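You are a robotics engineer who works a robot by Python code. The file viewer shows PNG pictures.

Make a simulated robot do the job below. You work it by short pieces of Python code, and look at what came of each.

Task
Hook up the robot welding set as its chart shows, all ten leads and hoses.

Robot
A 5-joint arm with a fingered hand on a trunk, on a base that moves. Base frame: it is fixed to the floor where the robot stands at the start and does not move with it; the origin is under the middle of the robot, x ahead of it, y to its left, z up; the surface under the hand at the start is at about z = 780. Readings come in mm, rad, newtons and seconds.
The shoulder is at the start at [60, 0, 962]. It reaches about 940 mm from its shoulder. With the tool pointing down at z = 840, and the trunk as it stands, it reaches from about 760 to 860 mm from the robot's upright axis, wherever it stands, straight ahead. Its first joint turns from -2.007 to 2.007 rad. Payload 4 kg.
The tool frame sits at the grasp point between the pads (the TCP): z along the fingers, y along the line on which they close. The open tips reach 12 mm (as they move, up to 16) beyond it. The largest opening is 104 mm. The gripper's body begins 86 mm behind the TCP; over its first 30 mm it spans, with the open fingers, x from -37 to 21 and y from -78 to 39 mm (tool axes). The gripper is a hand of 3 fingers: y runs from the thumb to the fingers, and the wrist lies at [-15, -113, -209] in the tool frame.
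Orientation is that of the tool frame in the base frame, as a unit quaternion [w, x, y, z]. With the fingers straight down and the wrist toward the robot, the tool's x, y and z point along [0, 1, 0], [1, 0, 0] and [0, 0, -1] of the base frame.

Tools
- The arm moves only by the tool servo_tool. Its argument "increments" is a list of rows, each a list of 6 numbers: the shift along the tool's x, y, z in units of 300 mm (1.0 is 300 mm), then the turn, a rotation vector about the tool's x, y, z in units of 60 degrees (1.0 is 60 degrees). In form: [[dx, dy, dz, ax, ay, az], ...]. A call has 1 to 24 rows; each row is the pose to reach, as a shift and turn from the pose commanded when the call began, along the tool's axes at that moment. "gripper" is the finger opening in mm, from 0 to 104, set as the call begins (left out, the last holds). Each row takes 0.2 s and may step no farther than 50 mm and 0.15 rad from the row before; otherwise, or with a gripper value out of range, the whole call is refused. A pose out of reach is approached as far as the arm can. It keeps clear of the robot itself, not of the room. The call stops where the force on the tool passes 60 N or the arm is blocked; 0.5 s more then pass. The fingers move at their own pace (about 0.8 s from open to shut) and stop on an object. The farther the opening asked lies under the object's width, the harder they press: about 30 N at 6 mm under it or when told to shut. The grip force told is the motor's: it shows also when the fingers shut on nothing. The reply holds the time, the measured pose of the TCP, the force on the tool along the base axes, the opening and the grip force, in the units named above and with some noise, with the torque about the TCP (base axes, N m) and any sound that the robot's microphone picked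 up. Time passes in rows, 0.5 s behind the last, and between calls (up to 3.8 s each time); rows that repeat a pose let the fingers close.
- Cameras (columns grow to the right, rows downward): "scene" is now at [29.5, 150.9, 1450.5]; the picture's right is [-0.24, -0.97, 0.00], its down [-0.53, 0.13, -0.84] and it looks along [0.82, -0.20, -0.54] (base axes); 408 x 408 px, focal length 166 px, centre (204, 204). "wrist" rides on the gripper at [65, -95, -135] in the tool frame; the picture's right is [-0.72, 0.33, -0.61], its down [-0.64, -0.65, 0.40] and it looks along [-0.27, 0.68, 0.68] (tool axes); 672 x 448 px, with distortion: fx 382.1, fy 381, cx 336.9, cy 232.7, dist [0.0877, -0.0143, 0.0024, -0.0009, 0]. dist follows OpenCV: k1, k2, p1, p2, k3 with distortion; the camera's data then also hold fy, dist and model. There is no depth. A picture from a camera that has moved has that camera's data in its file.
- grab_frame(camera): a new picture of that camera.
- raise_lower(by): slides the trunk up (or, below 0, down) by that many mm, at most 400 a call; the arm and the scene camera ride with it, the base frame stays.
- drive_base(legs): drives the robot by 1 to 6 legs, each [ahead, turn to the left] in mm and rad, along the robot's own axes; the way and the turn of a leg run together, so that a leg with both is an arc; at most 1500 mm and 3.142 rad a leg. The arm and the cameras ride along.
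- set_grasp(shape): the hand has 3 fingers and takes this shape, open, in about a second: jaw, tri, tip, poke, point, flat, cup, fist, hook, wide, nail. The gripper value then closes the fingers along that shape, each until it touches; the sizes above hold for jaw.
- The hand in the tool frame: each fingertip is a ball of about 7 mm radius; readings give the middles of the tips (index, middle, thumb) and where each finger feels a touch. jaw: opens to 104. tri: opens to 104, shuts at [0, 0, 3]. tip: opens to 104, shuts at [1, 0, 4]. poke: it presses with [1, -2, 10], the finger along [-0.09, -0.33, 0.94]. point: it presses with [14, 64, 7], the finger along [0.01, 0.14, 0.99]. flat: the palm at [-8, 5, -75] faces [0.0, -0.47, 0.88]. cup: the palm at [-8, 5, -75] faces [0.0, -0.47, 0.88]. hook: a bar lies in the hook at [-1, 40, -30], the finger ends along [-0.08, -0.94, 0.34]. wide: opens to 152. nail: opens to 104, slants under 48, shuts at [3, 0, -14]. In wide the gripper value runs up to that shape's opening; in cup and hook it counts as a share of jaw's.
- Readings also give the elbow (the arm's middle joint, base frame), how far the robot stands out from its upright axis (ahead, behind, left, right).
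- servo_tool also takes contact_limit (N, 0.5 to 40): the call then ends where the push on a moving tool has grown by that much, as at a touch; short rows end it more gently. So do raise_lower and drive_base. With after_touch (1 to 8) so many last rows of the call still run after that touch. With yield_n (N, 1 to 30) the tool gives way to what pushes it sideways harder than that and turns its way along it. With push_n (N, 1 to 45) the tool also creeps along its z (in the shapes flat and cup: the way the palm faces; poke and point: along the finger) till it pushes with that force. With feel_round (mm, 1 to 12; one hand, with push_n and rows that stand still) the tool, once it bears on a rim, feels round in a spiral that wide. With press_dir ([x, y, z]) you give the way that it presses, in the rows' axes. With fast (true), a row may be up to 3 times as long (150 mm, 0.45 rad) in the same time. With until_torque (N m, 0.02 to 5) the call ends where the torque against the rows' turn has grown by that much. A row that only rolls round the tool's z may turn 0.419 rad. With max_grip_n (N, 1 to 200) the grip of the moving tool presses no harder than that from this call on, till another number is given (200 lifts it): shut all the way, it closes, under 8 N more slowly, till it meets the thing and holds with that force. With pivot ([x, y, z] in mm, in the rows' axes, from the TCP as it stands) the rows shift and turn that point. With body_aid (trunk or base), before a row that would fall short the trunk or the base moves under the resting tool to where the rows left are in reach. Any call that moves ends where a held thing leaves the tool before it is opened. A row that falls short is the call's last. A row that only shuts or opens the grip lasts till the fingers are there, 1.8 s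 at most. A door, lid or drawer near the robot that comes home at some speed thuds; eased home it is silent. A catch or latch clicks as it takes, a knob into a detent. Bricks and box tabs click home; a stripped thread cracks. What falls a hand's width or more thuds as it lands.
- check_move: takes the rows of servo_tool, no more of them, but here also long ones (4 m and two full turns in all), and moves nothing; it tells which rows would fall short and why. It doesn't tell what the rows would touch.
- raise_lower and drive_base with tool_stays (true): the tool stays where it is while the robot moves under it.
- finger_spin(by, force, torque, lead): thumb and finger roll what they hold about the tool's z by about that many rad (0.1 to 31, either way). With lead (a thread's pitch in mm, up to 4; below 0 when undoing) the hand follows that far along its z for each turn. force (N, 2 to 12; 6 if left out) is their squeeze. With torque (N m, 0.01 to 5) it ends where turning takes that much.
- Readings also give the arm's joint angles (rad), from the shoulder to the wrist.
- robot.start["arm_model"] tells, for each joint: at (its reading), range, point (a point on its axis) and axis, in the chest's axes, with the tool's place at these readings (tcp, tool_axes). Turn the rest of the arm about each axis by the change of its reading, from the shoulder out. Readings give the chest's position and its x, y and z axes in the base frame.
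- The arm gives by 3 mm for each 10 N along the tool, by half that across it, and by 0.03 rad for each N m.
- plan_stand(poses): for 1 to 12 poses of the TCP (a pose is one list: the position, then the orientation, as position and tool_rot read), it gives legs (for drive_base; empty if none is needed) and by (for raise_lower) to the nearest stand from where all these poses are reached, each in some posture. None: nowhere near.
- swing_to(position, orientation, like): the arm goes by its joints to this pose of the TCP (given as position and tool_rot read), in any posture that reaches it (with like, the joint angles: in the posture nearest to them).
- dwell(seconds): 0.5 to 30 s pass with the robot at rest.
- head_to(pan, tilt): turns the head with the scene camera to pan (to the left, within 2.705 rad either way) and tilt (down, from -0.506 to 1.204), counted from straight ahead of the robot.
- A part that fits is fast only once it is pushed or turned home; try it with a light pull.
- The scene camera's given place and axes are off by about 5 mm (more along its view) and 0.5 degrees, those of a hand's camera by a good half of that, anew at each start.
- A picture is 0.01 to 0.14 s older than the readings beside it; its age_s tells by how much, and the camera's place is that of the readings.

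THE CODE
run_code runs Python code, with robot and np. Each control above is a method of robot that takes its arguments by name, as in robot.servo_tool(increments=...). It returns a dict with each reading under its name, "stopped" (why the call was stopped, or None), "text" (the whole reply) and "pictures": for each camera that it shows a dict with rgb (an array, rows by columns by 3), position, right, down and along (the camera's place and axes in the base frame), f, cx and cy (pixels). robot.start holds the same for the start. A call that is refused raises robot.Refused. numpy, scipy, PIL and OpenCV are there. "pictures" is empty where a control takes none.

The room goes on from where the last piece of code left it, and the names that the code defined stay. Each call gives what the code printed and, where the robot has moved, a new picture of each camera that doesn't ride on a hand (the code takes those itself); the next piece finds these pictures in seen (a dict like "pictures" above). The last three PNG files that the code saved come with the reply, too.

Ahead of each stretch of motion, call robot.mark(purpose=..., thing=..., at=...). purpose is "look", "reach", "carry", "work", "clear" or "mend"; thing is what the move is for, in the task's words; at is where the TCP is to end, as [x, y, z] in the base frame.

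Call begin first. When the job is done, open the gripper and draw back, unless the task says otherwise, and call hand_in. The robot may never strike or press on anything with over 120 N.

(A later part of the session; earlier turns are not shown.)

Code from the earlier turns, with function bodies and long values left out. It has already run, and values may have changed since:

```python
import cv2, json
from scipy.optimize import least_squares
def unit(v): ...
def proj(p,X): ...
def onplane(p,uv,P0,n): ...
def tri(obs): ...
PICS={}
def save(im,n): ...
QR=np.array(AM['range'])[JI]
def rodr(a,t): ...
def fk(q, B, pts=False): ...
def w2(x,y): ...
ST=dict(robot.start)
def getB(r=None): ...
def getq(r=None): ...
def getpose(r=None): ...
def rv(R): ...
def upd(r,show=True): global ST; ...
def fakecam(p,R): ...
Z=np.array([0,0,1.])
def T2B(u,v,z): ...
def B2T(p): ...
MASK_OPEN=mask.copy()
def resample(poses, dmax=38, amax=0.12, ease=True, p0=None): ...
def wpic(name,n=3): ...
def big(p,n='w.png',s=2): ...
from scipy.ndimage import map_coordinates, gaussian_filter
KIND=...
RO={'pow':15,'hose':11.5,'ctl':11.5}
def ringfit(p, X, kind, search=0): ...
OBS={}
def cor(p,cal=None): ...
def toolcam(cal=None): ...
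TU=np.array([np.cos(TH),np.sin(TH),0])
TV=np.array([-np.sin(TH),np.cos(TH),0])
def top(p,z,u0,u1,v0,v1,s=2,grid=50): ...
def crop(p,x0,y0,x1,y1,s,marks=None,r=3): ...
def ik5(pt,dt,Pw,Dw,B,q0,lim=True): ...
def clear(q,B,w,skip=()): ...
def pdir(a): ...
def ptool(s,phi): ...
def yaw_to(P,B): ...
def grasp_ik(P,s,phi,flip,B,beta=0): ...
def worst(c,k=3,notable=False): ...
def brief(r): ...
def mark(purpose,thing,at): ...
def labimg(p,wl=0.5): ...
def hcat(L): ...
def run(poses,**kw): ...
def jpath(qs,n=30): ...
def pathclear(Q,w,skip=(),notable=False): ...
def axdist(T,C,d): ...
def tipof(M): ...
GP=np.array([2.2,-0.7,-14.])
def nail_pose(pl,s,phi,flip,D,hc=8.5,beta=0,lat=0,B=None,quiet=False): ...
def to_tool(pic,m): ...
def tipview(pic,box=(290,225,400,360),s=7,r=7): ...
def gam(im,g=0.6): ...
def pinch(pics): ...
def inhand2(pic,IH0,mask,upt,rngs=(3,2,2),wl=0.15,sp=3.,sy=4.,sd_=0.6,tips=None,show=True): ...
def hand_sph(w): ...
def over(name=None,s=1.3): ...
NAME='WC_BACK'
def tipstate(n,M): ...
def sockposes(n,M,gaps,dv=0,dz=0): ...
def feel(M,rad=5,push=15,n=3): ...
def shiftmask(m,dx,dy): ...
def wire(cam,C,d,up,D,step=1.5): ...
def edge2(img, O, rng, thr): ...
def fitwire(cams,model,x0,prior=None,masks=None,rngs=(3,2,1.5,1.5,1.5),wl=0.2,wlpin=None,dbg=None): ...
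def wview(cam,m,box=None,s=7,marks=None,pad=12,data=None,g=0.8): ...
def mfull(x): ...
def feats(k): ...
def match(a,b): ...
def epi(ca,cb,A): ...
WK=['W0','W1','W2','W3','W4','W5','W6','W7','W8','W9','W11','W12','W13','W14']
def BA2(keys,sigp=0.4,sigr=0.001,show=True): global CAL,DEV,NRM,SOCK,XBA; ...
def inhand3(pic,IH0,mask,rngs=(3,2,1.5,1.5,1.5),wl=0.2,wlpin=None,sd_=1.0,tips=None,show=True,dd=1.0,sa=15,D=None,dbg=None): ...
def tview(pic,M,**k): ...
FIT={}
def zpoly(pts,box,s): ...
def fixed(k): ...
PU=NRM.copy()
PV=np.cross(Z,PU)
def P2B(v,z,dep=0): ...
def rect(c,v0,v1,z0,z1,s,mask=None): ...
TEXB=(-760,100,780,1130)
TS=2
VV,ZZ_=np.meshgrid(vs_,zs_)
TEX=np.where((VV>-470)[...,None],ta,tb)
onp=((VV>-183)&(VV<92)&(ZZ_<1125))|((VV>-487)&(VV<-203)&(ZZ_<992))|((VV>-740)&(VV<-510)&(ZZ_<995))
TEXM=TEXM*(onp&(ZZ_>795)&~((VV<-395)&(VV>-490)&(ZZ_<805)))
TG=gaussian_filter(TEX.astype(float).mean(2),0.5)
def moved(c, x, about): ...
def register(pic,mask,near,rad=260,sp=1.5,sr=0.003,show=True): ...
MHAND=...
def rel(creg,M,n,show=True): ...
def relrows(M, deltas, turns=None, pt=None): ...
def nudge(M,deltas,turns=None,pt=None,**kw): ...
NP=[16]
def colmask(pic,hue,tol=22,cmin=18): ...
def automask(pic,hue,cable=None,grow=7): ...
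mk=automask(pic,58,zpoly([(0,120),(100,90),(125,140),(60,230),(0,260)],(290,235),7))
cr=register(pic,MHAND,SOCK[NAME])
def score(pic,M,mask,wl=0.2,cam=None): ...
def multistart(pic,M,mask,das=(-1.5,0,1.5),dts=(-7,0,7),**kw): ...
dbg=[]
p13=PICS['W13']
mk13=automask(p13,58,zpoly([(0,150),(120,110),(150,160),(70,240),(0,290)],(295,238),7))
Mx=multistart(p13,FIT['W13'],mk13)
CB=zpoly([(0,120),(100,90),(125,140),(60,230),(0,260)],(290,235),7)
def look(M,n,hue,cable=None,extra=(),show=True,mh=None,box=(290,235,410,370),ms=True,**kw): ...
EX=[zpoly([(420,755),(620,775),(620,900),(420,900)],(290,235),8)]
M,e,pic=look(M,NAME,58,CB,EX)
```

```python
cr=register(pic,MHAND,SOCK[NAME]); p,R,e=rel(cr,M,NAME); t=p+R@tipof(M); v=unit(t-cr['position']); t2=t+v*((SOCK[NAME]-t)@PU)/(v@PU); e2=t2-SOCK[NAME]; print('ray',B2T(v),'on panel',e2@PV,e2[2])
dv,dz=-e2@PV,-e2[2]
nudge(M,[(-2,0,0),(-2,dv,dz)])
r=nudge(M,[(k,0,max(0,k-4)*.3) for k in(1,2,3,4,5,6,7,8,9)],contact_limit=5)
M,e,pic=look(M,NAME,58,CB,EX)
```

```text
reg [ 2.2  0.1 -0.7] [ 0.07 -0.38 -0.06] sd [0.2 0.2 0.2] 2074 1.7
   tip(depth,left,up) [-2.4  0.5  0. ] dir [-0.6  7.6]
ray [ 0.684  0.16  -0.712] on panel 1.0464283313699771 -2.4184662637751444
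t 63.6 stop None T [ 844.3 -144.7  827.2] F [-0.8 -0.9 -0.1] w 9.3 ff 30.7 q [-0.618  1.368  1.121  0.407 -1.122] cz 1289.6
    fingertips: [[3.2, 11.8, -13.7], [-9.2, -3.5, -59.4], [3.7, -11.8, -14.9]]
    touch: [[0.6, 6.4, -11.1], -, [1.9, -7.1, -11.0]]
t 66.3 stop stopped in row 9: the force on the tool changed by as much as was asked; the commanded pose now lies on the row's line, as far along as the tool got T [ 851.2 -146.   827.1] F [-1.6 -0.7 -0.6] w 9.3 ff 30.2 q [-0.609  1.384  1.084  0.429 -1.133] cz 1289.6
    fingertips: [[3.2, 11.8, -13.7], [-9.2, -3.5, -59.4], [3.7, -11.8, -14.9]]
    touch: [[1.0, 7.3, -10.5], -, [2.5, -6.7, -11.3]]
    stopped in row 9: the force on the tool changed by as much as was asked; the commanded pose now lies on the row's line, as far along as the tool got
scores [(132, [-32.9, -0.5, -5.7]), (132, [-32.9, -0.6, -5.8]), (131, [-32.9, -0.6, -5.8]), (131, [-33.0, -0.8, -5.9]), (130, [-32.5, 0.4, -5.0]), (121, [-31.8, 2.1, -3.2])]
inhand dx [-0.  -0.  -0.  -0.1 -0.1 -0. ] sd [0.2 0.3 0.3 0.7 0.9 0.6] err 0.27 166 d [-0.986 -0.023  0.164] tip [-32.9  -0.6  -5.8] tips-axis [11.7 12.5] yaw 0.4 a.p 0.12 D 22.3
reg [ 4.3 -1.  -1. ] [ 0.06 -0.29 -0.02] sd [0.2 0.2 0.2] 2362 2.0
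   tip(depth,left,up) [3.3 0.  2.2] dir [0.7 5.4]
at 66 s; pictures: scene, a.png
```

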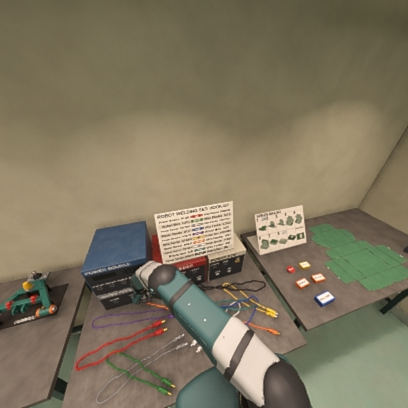

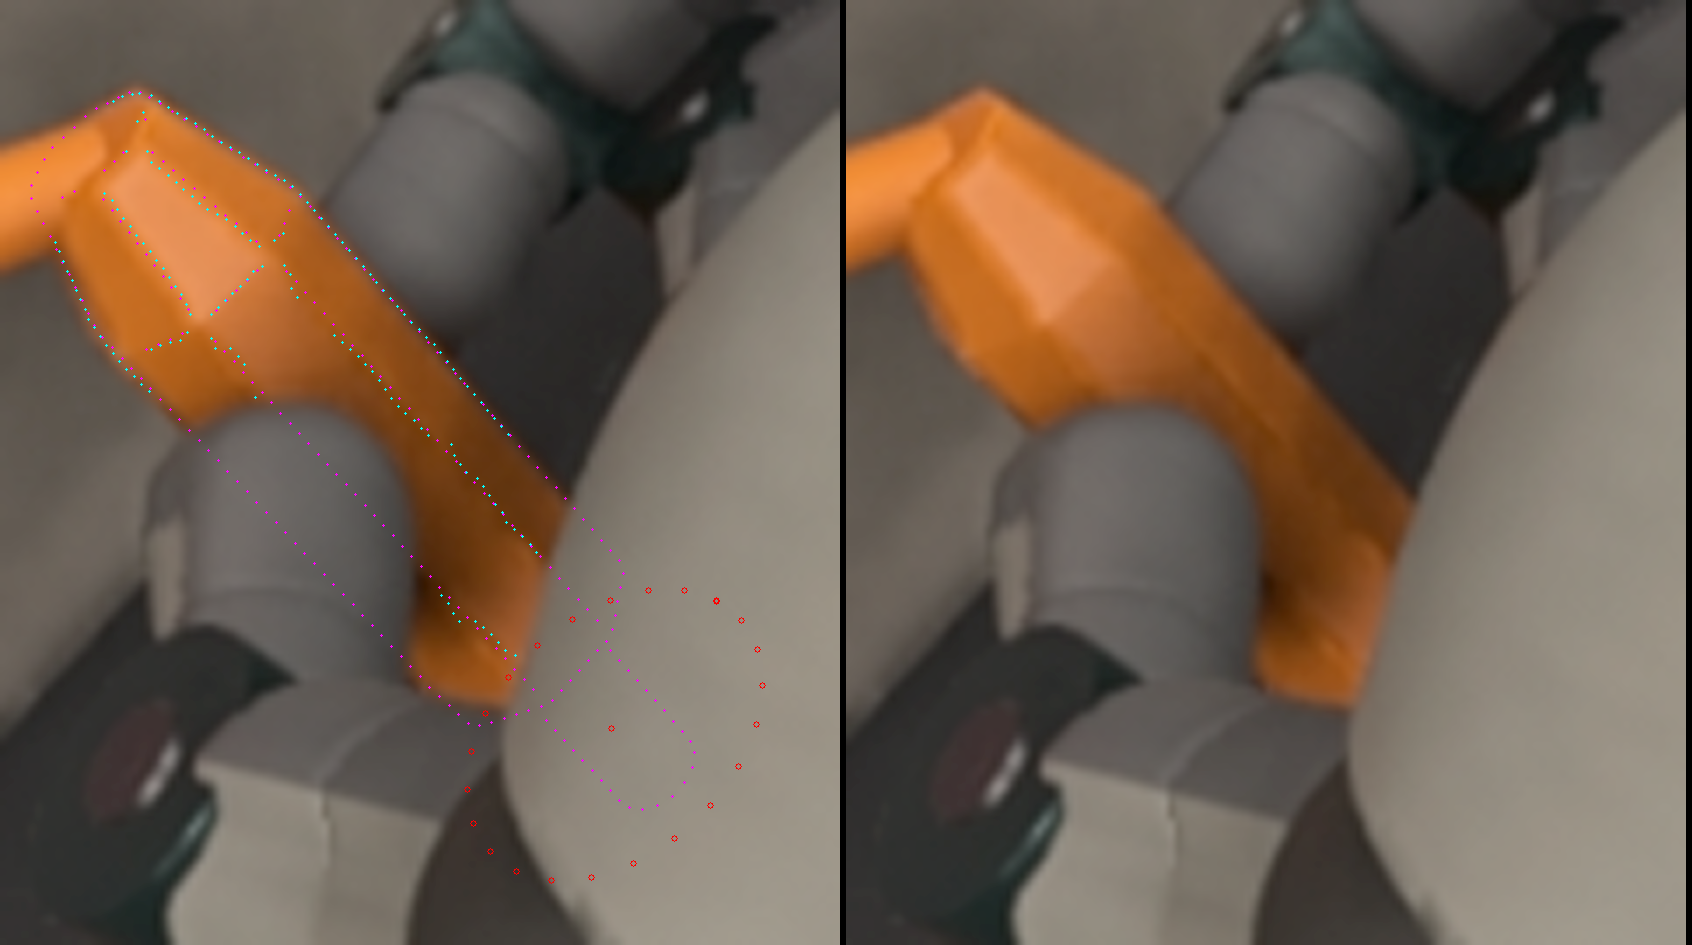

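```python
print(worst(clear(getq(),getB(),12),3))
PP=(np.array(ST['fingertips'][0])+np.array(ST['fingertips'][2]))/2
r=nudge(M,[(k,0.3*min(1,k/4),2.5*min(1,k/4)) for k in(1,2,3,4,5.5,7,8.5,10,11.5,13,14.5)],contact_limit=16)
M,e,pic=look(M,NAME,58,CB,EX); print(worst(clear(getq(),getB(),12),3))
```

```text
[('PS', 12.8, 36), ('WF', 41.3, 27), ('table', 42.0, 2)]
t 68.8 stop None T [ 862.8 -145.7  829.8] F [-10.3  -2.8  -0.7] w 8.3 ff 29.8 q [-0.602  1.412  1.012  0.482 -1.145] cz 1289.2
    fingertips: [[3.2, 11.8, -13.7], [-9.2, -3.5, -59.4], [4.3, -11.0, -14.9]]
    touch: [[1.3, 7.9, -11.7], -, [3.1, -7.0, -12.0]]
    heard: snap
scores [(128, [-31.8, -0.5, -4.1]), (128, [-31.8, -0.5, -4.1]), (128, [-31.9, -0.6, -4.2]), (128, [-31.9, -0.6, -4.2]), (128, [-31.9, -0.6, -4.2]), (128, [-31.9, -0.6, -4.2])]
inhand dx [-0.  -0.  -0.  -0.  -0.1 -0. ] sd [0.2 0.3 0.3 0.6 0.8 0.5] err 0.15 161 d [-0.976 -0.034  0.215] tip [-31.9  -0.6  -4.2] tips-axis [11.3 12. ] yaw 1.4 a.p 0.15 D 22.0
reg [ 3.  -0.2 -0.6] [ 0.12 -0.21  0.03] sd [0.2 0.1 0.1] 2724 2.0
   tip(depth,left,up) [13.  -0.2  2.4] dir [-1.1  2.8]
[('PS', 2.7, 36), ('WF', 35.4, 27), ('table', 43.0, 2)]
at 69 s; pictures: scene, a.png
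```

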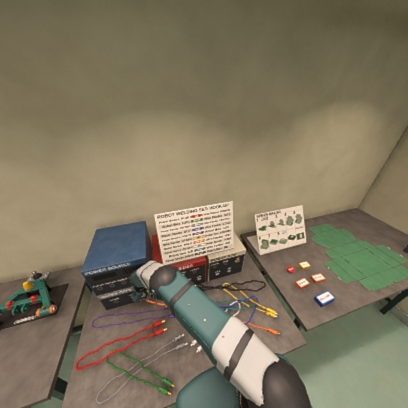

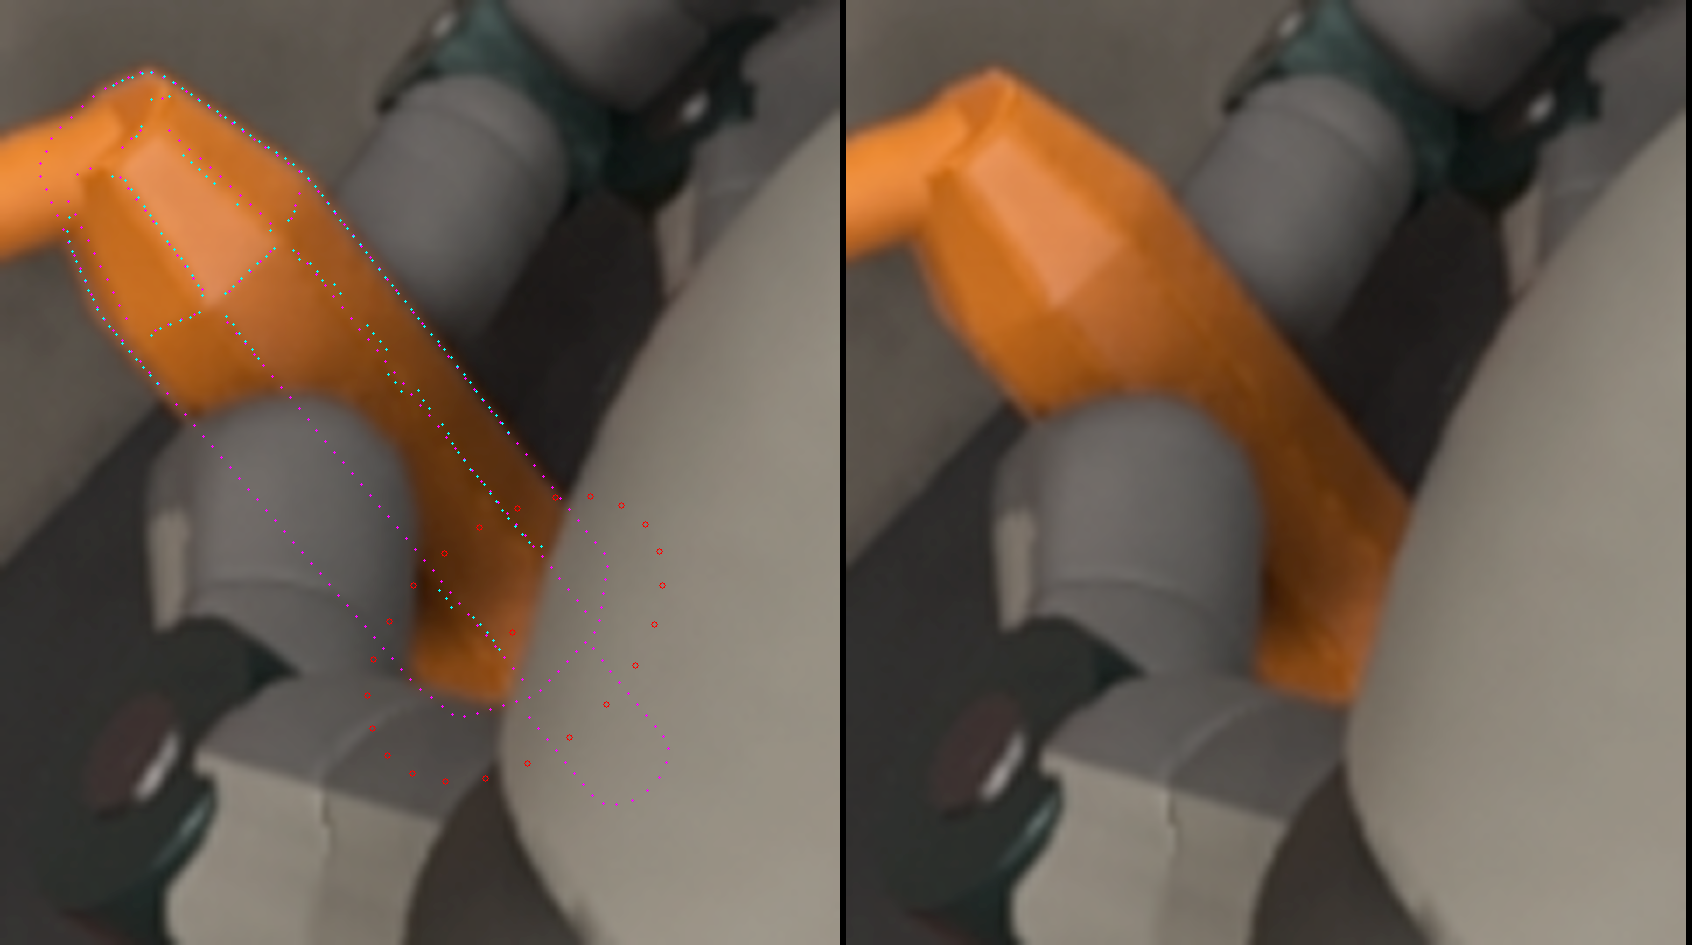

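```python
r=nudge(M,[(-1.5,0,0),(-3,0,0),(-4.5,0,0),(-6,0,0),(-6,0,0),(-6,0,0)])
M,e,pic=look(M,NAME,58,CB,EX,ms=False)
```

```text
t 70.1 stop None T [ 862.  -145.6  829.4] F [ 1.4 -2.9 -1.1] w 8.2 ff 30.2 q [-0.604  1.401  1.031  0.466 -1.14 ] cz 1290.3
    mean force: [1.3, -1.98, -1.03]
    fingertips: [[3.2, 11.8, -13.7], [-9.2, -3.5, -59.4], [2.8, -11.3, -15.1]]
    touch: [[0.7, 6.3, -11.7], -, [1.6, -7.3, -11.9]]
inhand dx [-1.1 -0.1 -0.1  0.4  0.9 -1.6] sd [0.2 0.2 0.3 0.5 0.7 0.5] err 0.13 149 d [-0.974 -0.02   0.225] tip [-32.9  -0.2  -3.9] tips-axis [11.3 12.2] yaw -1.3 a.p 0.17 D 22.3
reg [ 3.2 -1.  -0.1] [ 0.18 -0.11 -0.02] sd [0.2 0.1 0.1] 2746 2.0
   tip(depth,left,up) [13.4 -0.2  2.6] dir [-1.  2.]
at 70 s; pictures: scene, a.png
```

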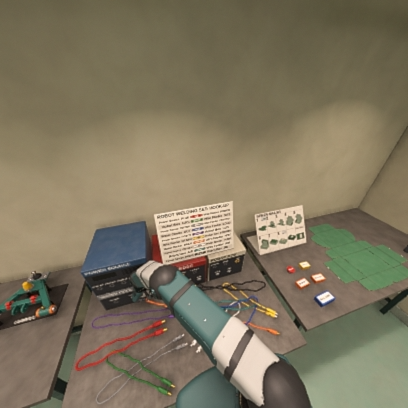

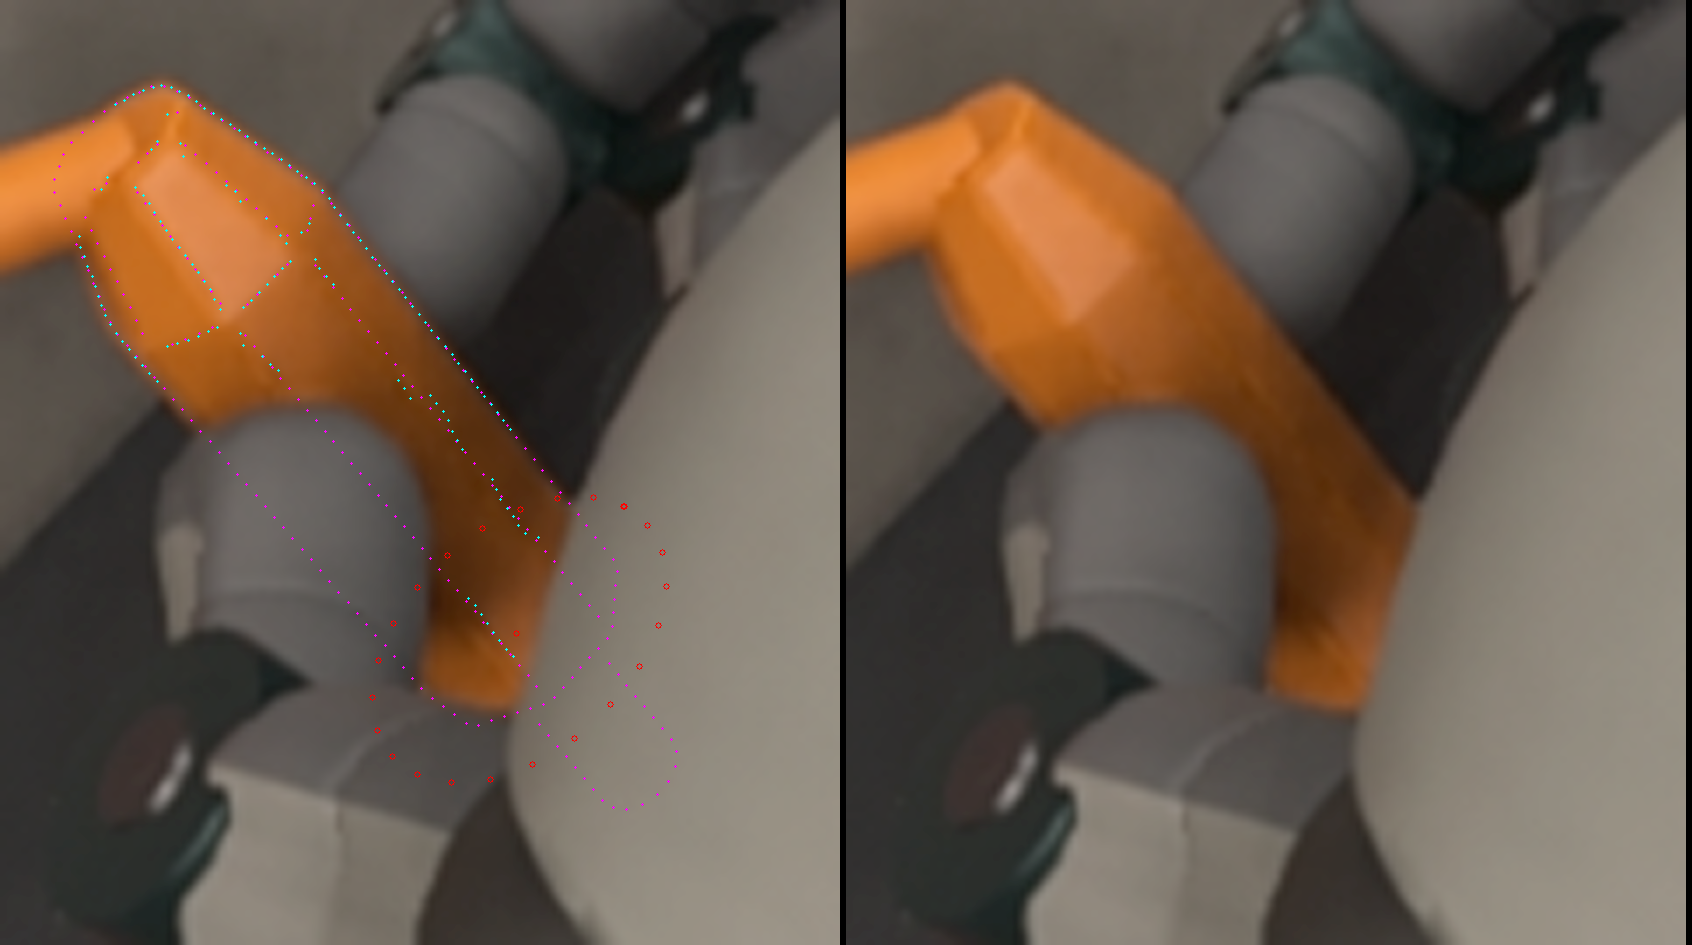

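```python
PLUGGED={'WC_BACK':'orange'}
def pose_ik(p,R,q0,wr=150):
    B=getB(); o=least_squares(lambda q:(lambda o:np.r_[o[0]-p,rv(R.T@o[1])*wr*0.05])(fk(q,B)),np.clip(q0,QR[:,0]+.011,QR[:,1]-.011),bounds=(QR[:,0]+.01,QR[:,1]-.01)); return o.x
def release(M,thing,w=27,back=32):
    B=getB(); q=getq(); p0,R0=fk(q,B); out=-R0[:,2]; out=unit(out-PU*(out@PU)); t0=p0+R0@GP; d0=R0@M[1]; qs=[]
    for a,b in((10,3),(back,14)):
        q,e=ik5(GP,M[1],t0+out*a-PU*b,d0,B,q); qs.append(q)
    mark('clear',thing,fk(qs[-1],B)[0])
    r=upd(robot.servo_tool(increments=[[0]*6],gripper=w),False); brief(r)
    return qs
qs=release(M,'orange hose plug')
W23=wpic('W23')
qv,e,an=grasp_ik(T2B(600,-600,930),-1,20,False,getB()); print(qv,e)
qm,e=ik5(GP,M[1],T2B(770,-230,930),pdir(-10),getB(),qs[-1])
P,Q=jpath(qs+[qm,qv]); print(pathclear(Q,27,skip=['WC_BACK']),pathclear(Q[30:],27)); Pr=resample(P,42,.13); print(len(Pr))
run(Pr); W24=wpic('W24'); big(W24); S=over(); save(top(cor(W24),788,420,900,-880,-330,2.2),'o.png')
```

```text
t 71.3 stop None T [ 859.7 -145.8  829.8] F [0.  0.  0.3] w 28.4 ff 0.0 q [-0.604  1.401  1.033  0.466 -1.14 ] cz 1290.2
    mean force: [0.57, -1.26, 0.19]
    fingertips: [[2.2, 21.0, -13.0], [-8.9, -3.8, -47.5], [1.9, -21.9, -14.7]]
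[ 0.419  0.951  2.556 -1.078 -0.544] 12.883373338234735
[('PS', 3.4, (36, 0)), ('WF', 31.2, (27, 0)), ('table', 41.6, (2, 0))] [('PS', 28.1, (36, 0)), ('WF', 50.9, (27, 0)), ('WC_BACK', 53.6, (0, 0))]
20
t 75.9 stop None T [ 609.1 -614.1  909.9] F [0.7 0.  0.4] w 28.8 ff 0.0 q [ 0.424  0.949  2.553 -1.075 -0.55 ] cz 1290.2
    fingertips: [[2.2, 21.0, -13.0], [-9.0, -3.7, -47.3], [1.9, -21.9, -14.7]]
at 76 s; pictures: scene, w.png, o2.png, o.png
```

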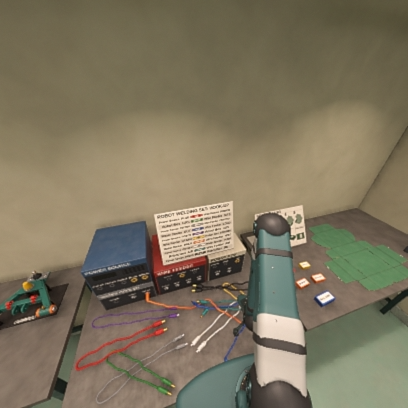

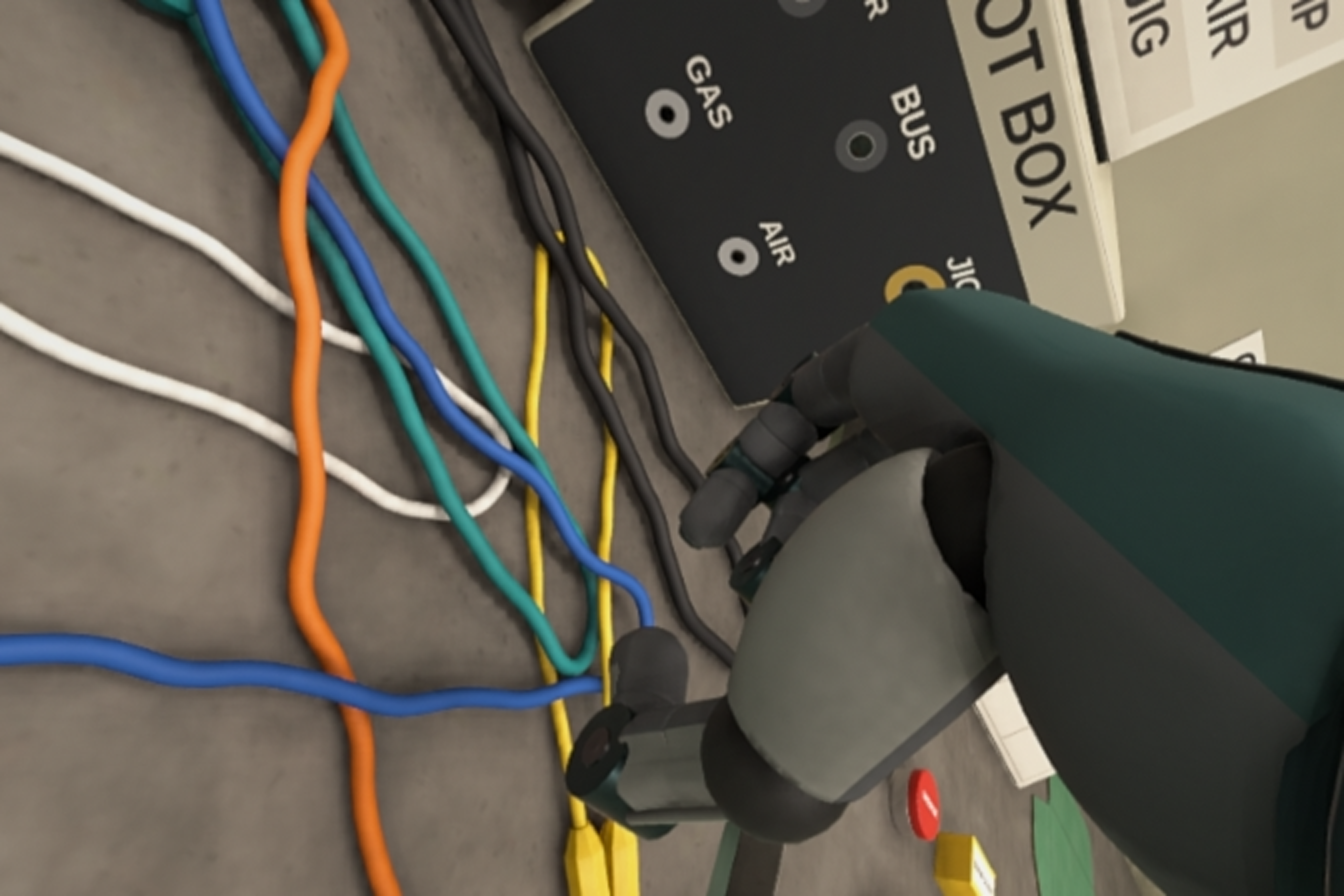

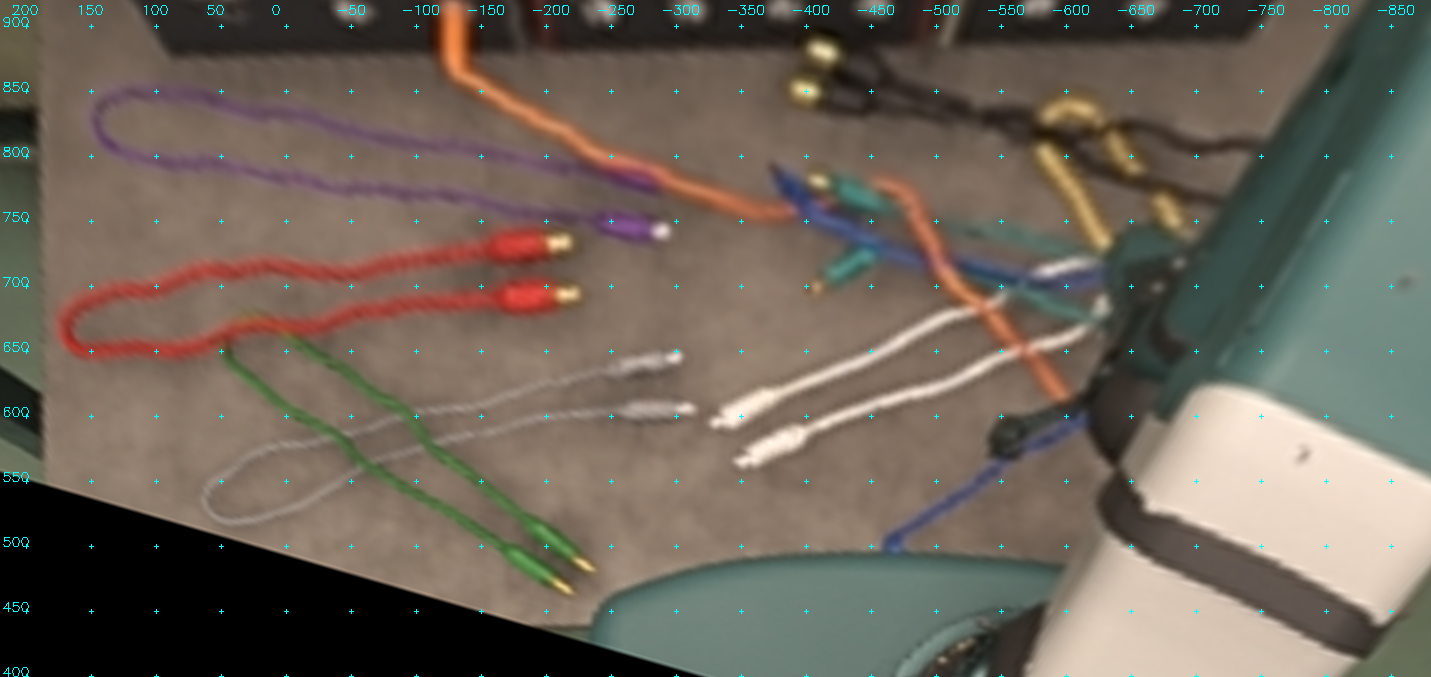

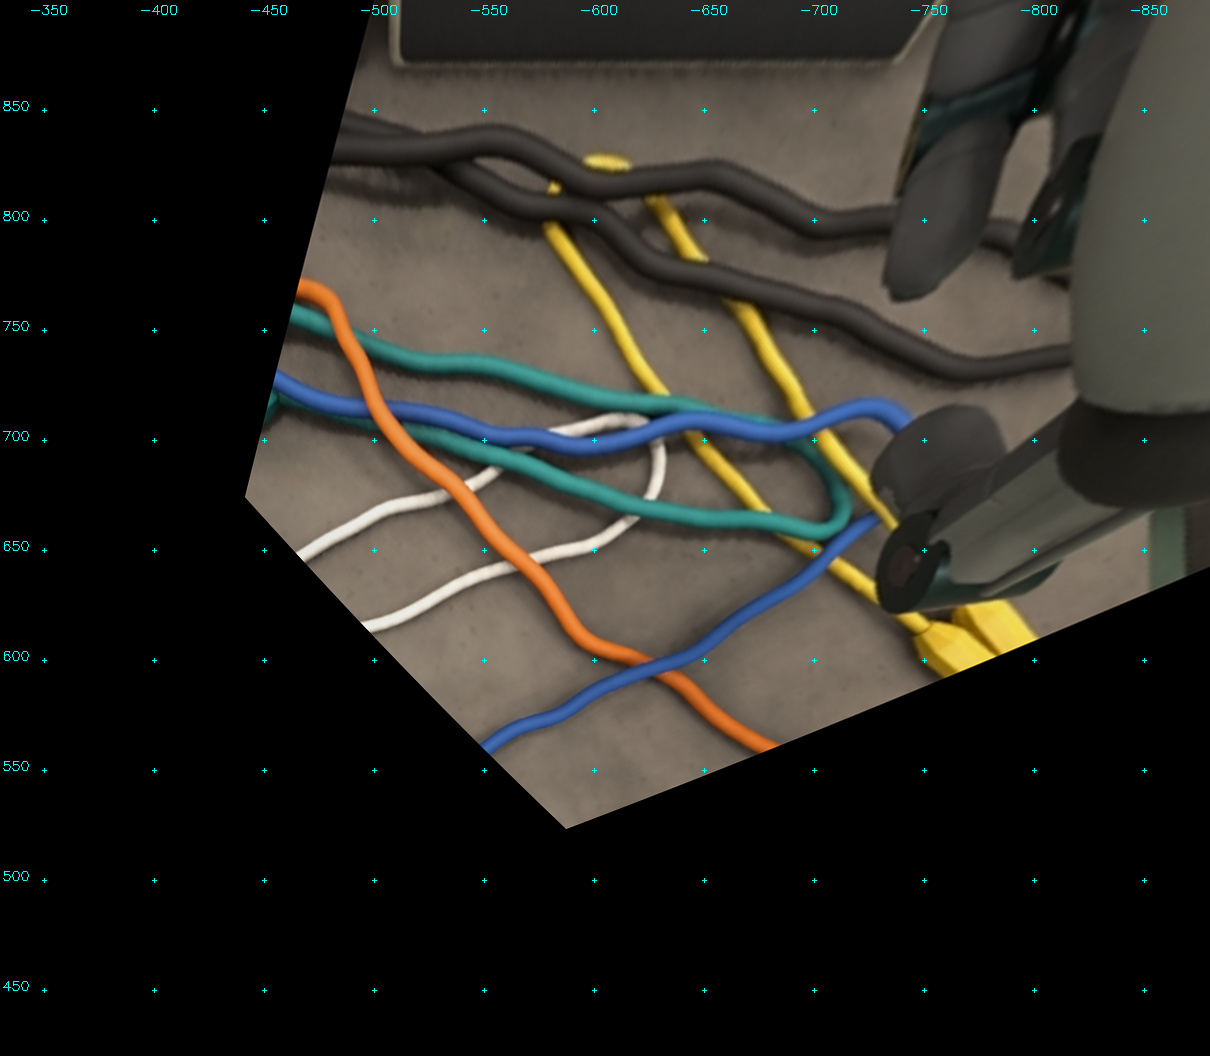

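```python
def nat_grasp(P,d,s,flip,beta=0,B=None):
    B=getB() if B is None else B; yw=unit(np.cross(Z,d))*(-s); yw=rodr(unit(d),np.radians(beta)*(-s)*-1)@yw; best=None
    for r in((2.6,-2.6) if flip else (0,)):
        q,e=ik5(GP,[0,1,0],P,yw,B,[yaw_to(P,B),1.3,1.2 if flip else 2.0,1.3 if flip else -.8,r])
        if best is None or e<best[1]: best=(q,e)
    q,e=best; p,R=fk(q,B); dt=R.T@d; return q,e,np.degrees(np.arctan2(dt[2],s*dt[0]))
# add this stand's sharper view of the robot box to the panel model
for n,uv in dict(RB_GAS=(667,113),RB_AIR=(738,256),RB_BUS=(861,146)).items():
    X=onplane(cor(W24),w2(*uv),SOCK[n],TU)[0]; uv2,e,rr=ringfit(cor(W24),X,KIND[n]); OBS[('W24',n)]=uv2; print(n,B2T(onplane(cor(W24),uv2,SOCK[n],TU)[0]-SOCK[n]),rr)
P=T2B(762,-392,797); q,e,phi=nat_grasp(P,pdir(55),1,False); print(q,e,phi,worst(clear(q,getB(),27),3))
qh,e,an=grasp_ik(P+Z*75,1,38,False,getB()); print(qh,e,an)
mark('reach','blue hose plug',P)
P_,Q=jpath([qh]); print(pathclear(Q,27)); run(resample(P_,42,.135))
W25=wpic('W25'); big(W25); save(top(cor(W25),790,640,890,-560,-230,3.5),'o.png')
```

```text
RB_GAS [-0.    -0.238 -0.707] [11.278  3.977  0.362]
RB_AIR [-0.    -0.634 -0.525] [11.376  3.952  0.431]
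RB_BUS [-0.    -0.144 -0.326] [11.641  4.805  0.194]
[-0.121  1.459  1.965 -1.173  0.916] 2.9899718857918543e-13 38.10846959802171 [('table', 9.1, 0), ('WF', 84.8, 6), ('RB', 115.9, 6)]
[-0.121  1.232  2.166 -1.146  0.914] 3.596479421935703e-13 55.06862395872879
[('table', 84.1, (0, 30)), ('WF', 84.7, (6, 30)), ('RB', 107.5, (6, 25))]
t 78.4 stop None T [ 767.3 -385.9  859.8] F [ 0.1  0.2 -0.4] w 28.8 ff 0.0 q [-0.12   1.232  2.166 -1.152  0.916] cz 1290.2
    fingertips: [[2.2, 21.0, -13.0], [-9.0, -3.7, -47.3], [1.9, -21.9, -14.7]]
at 78 s; pictures: scene, w.png, o.png
```

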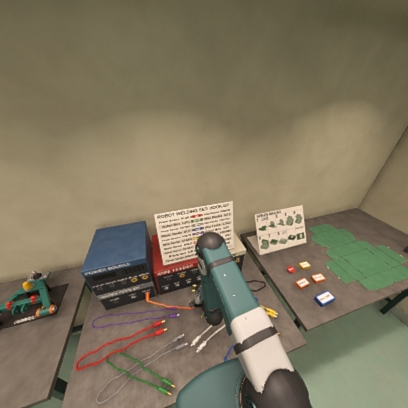

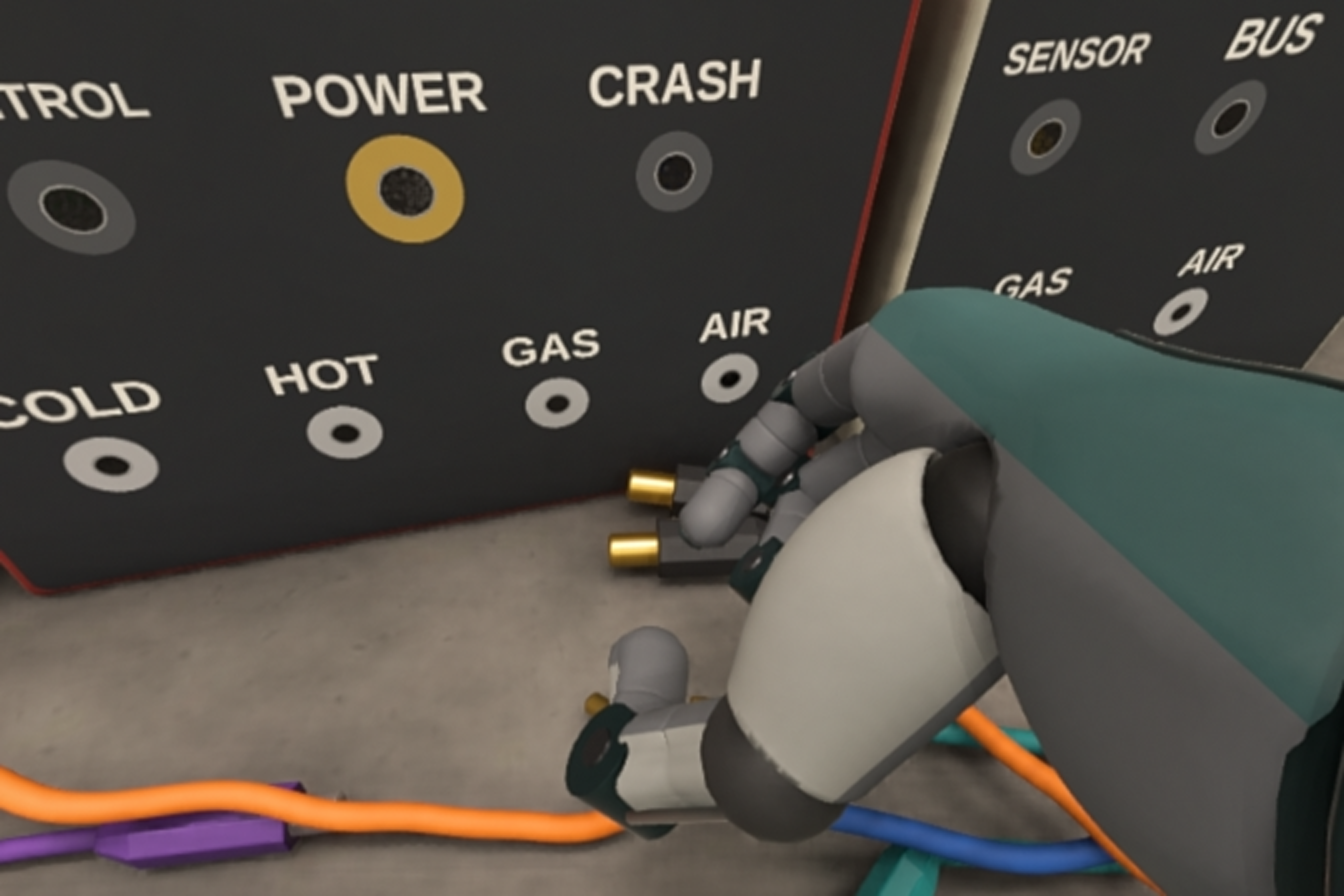

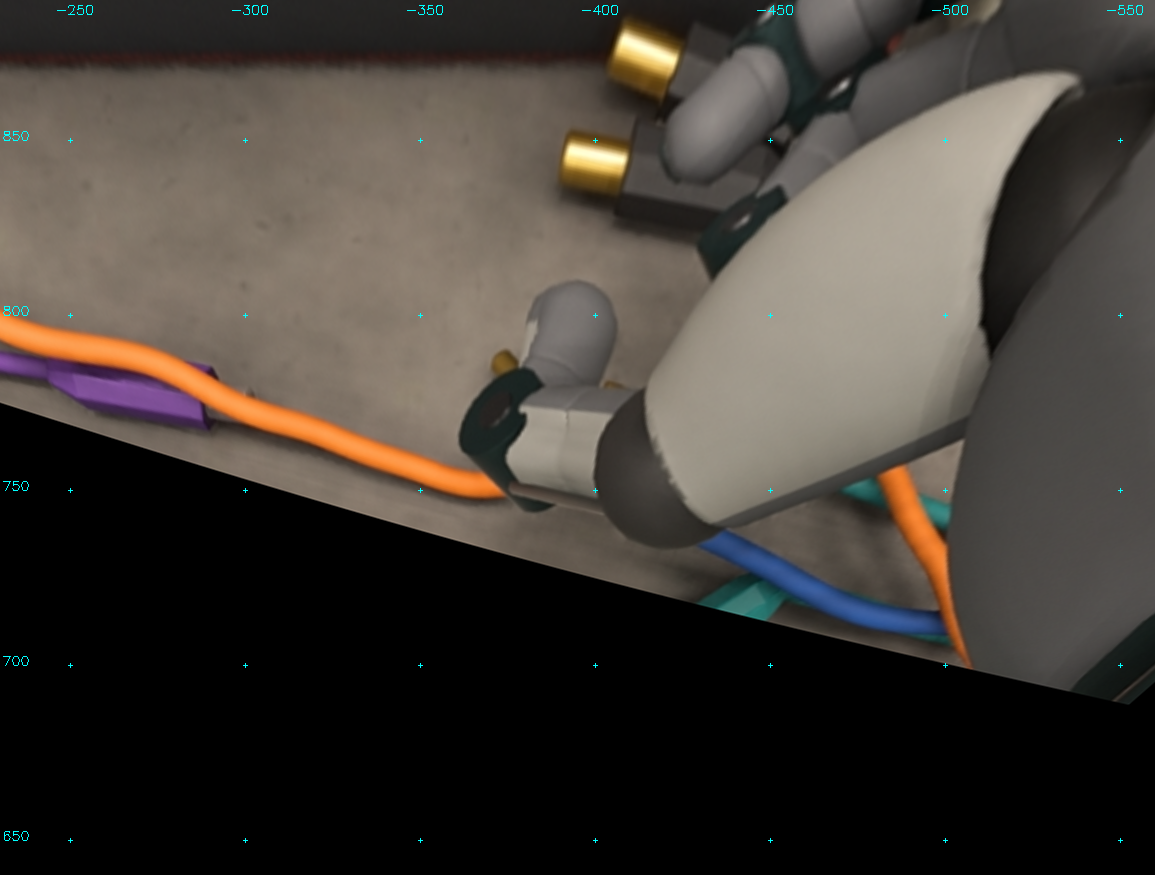

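```python
for n,uv in dict(WF_CONTROL=(72,208),WF_POWER=(405,189),WF_CRASH=(674,172),WF_COLD=(111,464),WF_HOT=(345,432),WF_GAS=(557,402),WF_AIR=(729,378),RB_SENSOR=(1045,137),RB_BUS=(1230,117),RB_AIR=(1181,311)).items():
    X=onplane(cor(W25),w2(*uv),SOCK[n],TU)[0]; uv2,e,rr=ringfit(cor(W25),X,KIND[n]); OBS[('W25',n)]=uv2; print(n,B2T(onplane(cor(W25),uv2,SOCK[n],TU)[0]-SOCK[n]).round(1),rr.round(2))
for k in('W13','W16','W19','W21','W22'):
    cr=register(PICS[k],MHAND,SOCK['WC_BACK'],show=False); uv2,e,rr=ringfit(cr,SOCK['WC_PUMP'],'ctl'); OBS[(k,'WC_PUMP')]=uv2; print(k,uv2-proj(cr,SOCK['WC_PUMP'])[0],rr)
WK2=WK+['W16','W19','W21','W22','W24','W25']
BA2(WK2,sigp=0.9,sigr=0.0012); print({k:B2T(v[:3]).round(1).tolist() for k,v in DEV.items()})
```

```text
WF_CONTROL [-0.   1.9  0.8] [11.75  5.2  -0.04]
WF_POWER [-0.   1.2  0.9] [14.89  6.66 -0.1 ]
WF_CRASH [-0.   0.6  0.8] [11.74  5.1  -0.07]
WF_COLD [-0.   2.4 -0.1] [11.38  4.18 -0.24]
WF_HOT [-0.   1.7 -0. ] [11.42  4.18 -0.25]
WF_GAS [0.  1.  0.1] [11.4   4.15  0.27]
WF_AIR [0.  0.4 0.2] [11.4   4.03  0.32]
RB_SENSOR [-0.  -0.6  0.9] [11.7   4.9  -0.14]
RB_BUS [-0.  -1.1  0.9] [11.69  4.93 -0.15]
RB_AIR [-0.  -1.5  0.3] [11.37  4.13  0.41]
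W13 [-0.214  0.041] [11.498  4.861  0.178]
W16 [-0.026  0.104] [11.531  4.797  0.215]
W19 [-0.091  0.171] [11.52   4.76   0.201]
W21 [-0.011  0.011] [11.54   4.749  0.247]
W22 [ 0.02  -0.023] [11.535  4.754  0.247]
cal [ 0.294  0.401 -5.304] [ 0.104  0.016 -0.175] sd [0.622 0.494 0.84 ] [0.083 0.083 0.055]
u0 882.0663483453901 0.8943051712589164 yaw 15.825441042734072 rows [983.303 837.426 912.877 832.181] [0.807 0.852 0.776 0.883] box [ 0.011 -0.464 -0.159 -0.324]
v [  60.92     5.666  -49.687  -99.903 -153.168   26.186  -64.65  -139.967 -270.212 -345.994 -421.771 -244.839 -310.532 -381.195 -446.902 -547.727 -617.652
 -697.345 -567.273 -647.95 ] 1.2598437247315109
rms 1.4261103255566525 0.33715015958866623
dev rms [0.879 0.392 0.484 0.001 0.    0.001]
{'W0': [0.7, -0.2, 0.2], 'W1': [-0.0, -0.0, -0.1], 'W2': [-0.4, 0.1, -0.0], 'W3': [0.1, 0.2, 1.3], 'W4': [-0.2, -0.2, 0.1], 'W5': [-0.0, 0.2, -1.0], 'W6': [0.9, 0.1, 0.6], 'W7': [0.7, 1.2, -0.3], 'W8': [-0.4, -0.0, 0.2], 'W9': [-0.2, -0.1, 0.4], 'W11': [-0.8, -0.3, 0.0], 'W12': [0.1, -0.0, 0.0], 'W13': [0.2, 0.1, 0.1], 'W14': [0.6, -0.4, 0.1], 'W16': [2.3, -0.7, 1.0], 'W19': [0.5, -0.3, -0.0], 'W21': [1.3, -0.4, 0.1], 'W22': [2.1, -0.5, 0.2], 'W24': [0.1, 0.0, 0.2], 'W25': [0.4, -0.8, -0.6]}
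at 78 s; pictures: none, as the robot has not moved
```

```python
PU=NRM.copy(); PV=np.cross(Z,PU); PO=SOCK['WC_BACK']-Z*SOCK['WC_BACK'][2]-PV*(SOCK['WC_BACK']@PV)+PU*0.2
def mktex(srcs):
    global TEX,TEXM,TG
    best=np.zeros(VV.shape); TEX=np.zeros(VV.shape+(3,),np.uint8); Pp=P2B(VV.ravel(),ZZ_.ravel(),np.zeros(VV.size))
    for k,mk,ex in srcs:
        c=fixed(k); t,m=rect(c,*TEXB,TS,mk); D_=Pp-c['position']; L=np.linalg.norm(D_,axis=1); qy=((D_@PU)/L**2).reshape(VV.shape)*cv2.erode(m,np.ones((7,7),np.uint8))*ex
        # one source per 70 mm column block and box
        w=qy>best*1.25; TEX[w]=t[w]; best[w]=qy[w]
    TEXM=(best>0)*(onp&(ZZ_>795)&~((VV<-385)&(VV>-490)&(ZZ_<812))); TEXM=TEXM.astype(np.uint8); G=TEX.astype(float).mean(2); TG=gaussian_filter(G,0.5)
mktex([('W0',MASK_OPEN,VV<-470),('W2',MASK_OPEN,VV>-470),('W24',MHAND,(VV<-500)&(ZZ_>812)),('W25',MHAND,(VV<-500)&(VV>-570)&(ZZ_>885))])
save((TEX*(0.4+0.6*TEXM[...,None])).astype(np.uint8),'c.png')
uvS=proj(S,T2B(786,-374,788))[0]; X,e=tri([(S,uvS),(cor(W25),w2(596,705))]); print(B2T(X),e)
def hover_q(P,s,phi,flip,k=60,back=12,beta=0):
    q,e,an=grasp_ik(P,s,phi,flip,getB(),beta); p,R=fk(q,getB()); Ph=P-R[:,2]*k-R@ptool(s,phi)[0]*back
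    qh,e2,an2=grasp_ik(Ph,s,phi,flip,getB(),beta)
    if e2>.5: print('hover ik',e2)
    return qh
P=T2B(762,-400,799); qh=hover_q(P,1,38,False,k=55,back=14); p,R=fk(qh,getB()); print(B2T(p),proj(cor(fakecam(p,R)),[P,P+pdir(55)*38,P-pdir(55)*22])*2)
P_,Q=jpath([qh]); print(pathclear(Q,27)); run(resample(P_,30,.12))
W26=wpic('W26'); big(W26)
```

```text
[ 776.743 -372.654  806.58 ] [array([-0., -0.]), array([0.1, 0. ])]
[ 738.949 -434.01   829.954] [[499.068 648.103]
 [365.059 618.666]
 [578.522 666.135]]
[('table', 54.5, (0, 30)), ('WF', 84.1, (6, 0)), ('RB', 112.9, (6, 10))]
t 79.8 stop None T [ 738.8 -433.5  829.5] F [ 0.6  0.4 -0.5] w 28.8 ff 0.0 q [-0.012  1.349  2.166 -1.264  0.92 ] cz 1290.2
    fingertips: [[2.2, 21.0, -13.0], [-9.0, -3.7, -47.3], [1.9, -21.9, -14.7]]
at 80 s; pictures: scene, c.png, w.png
```

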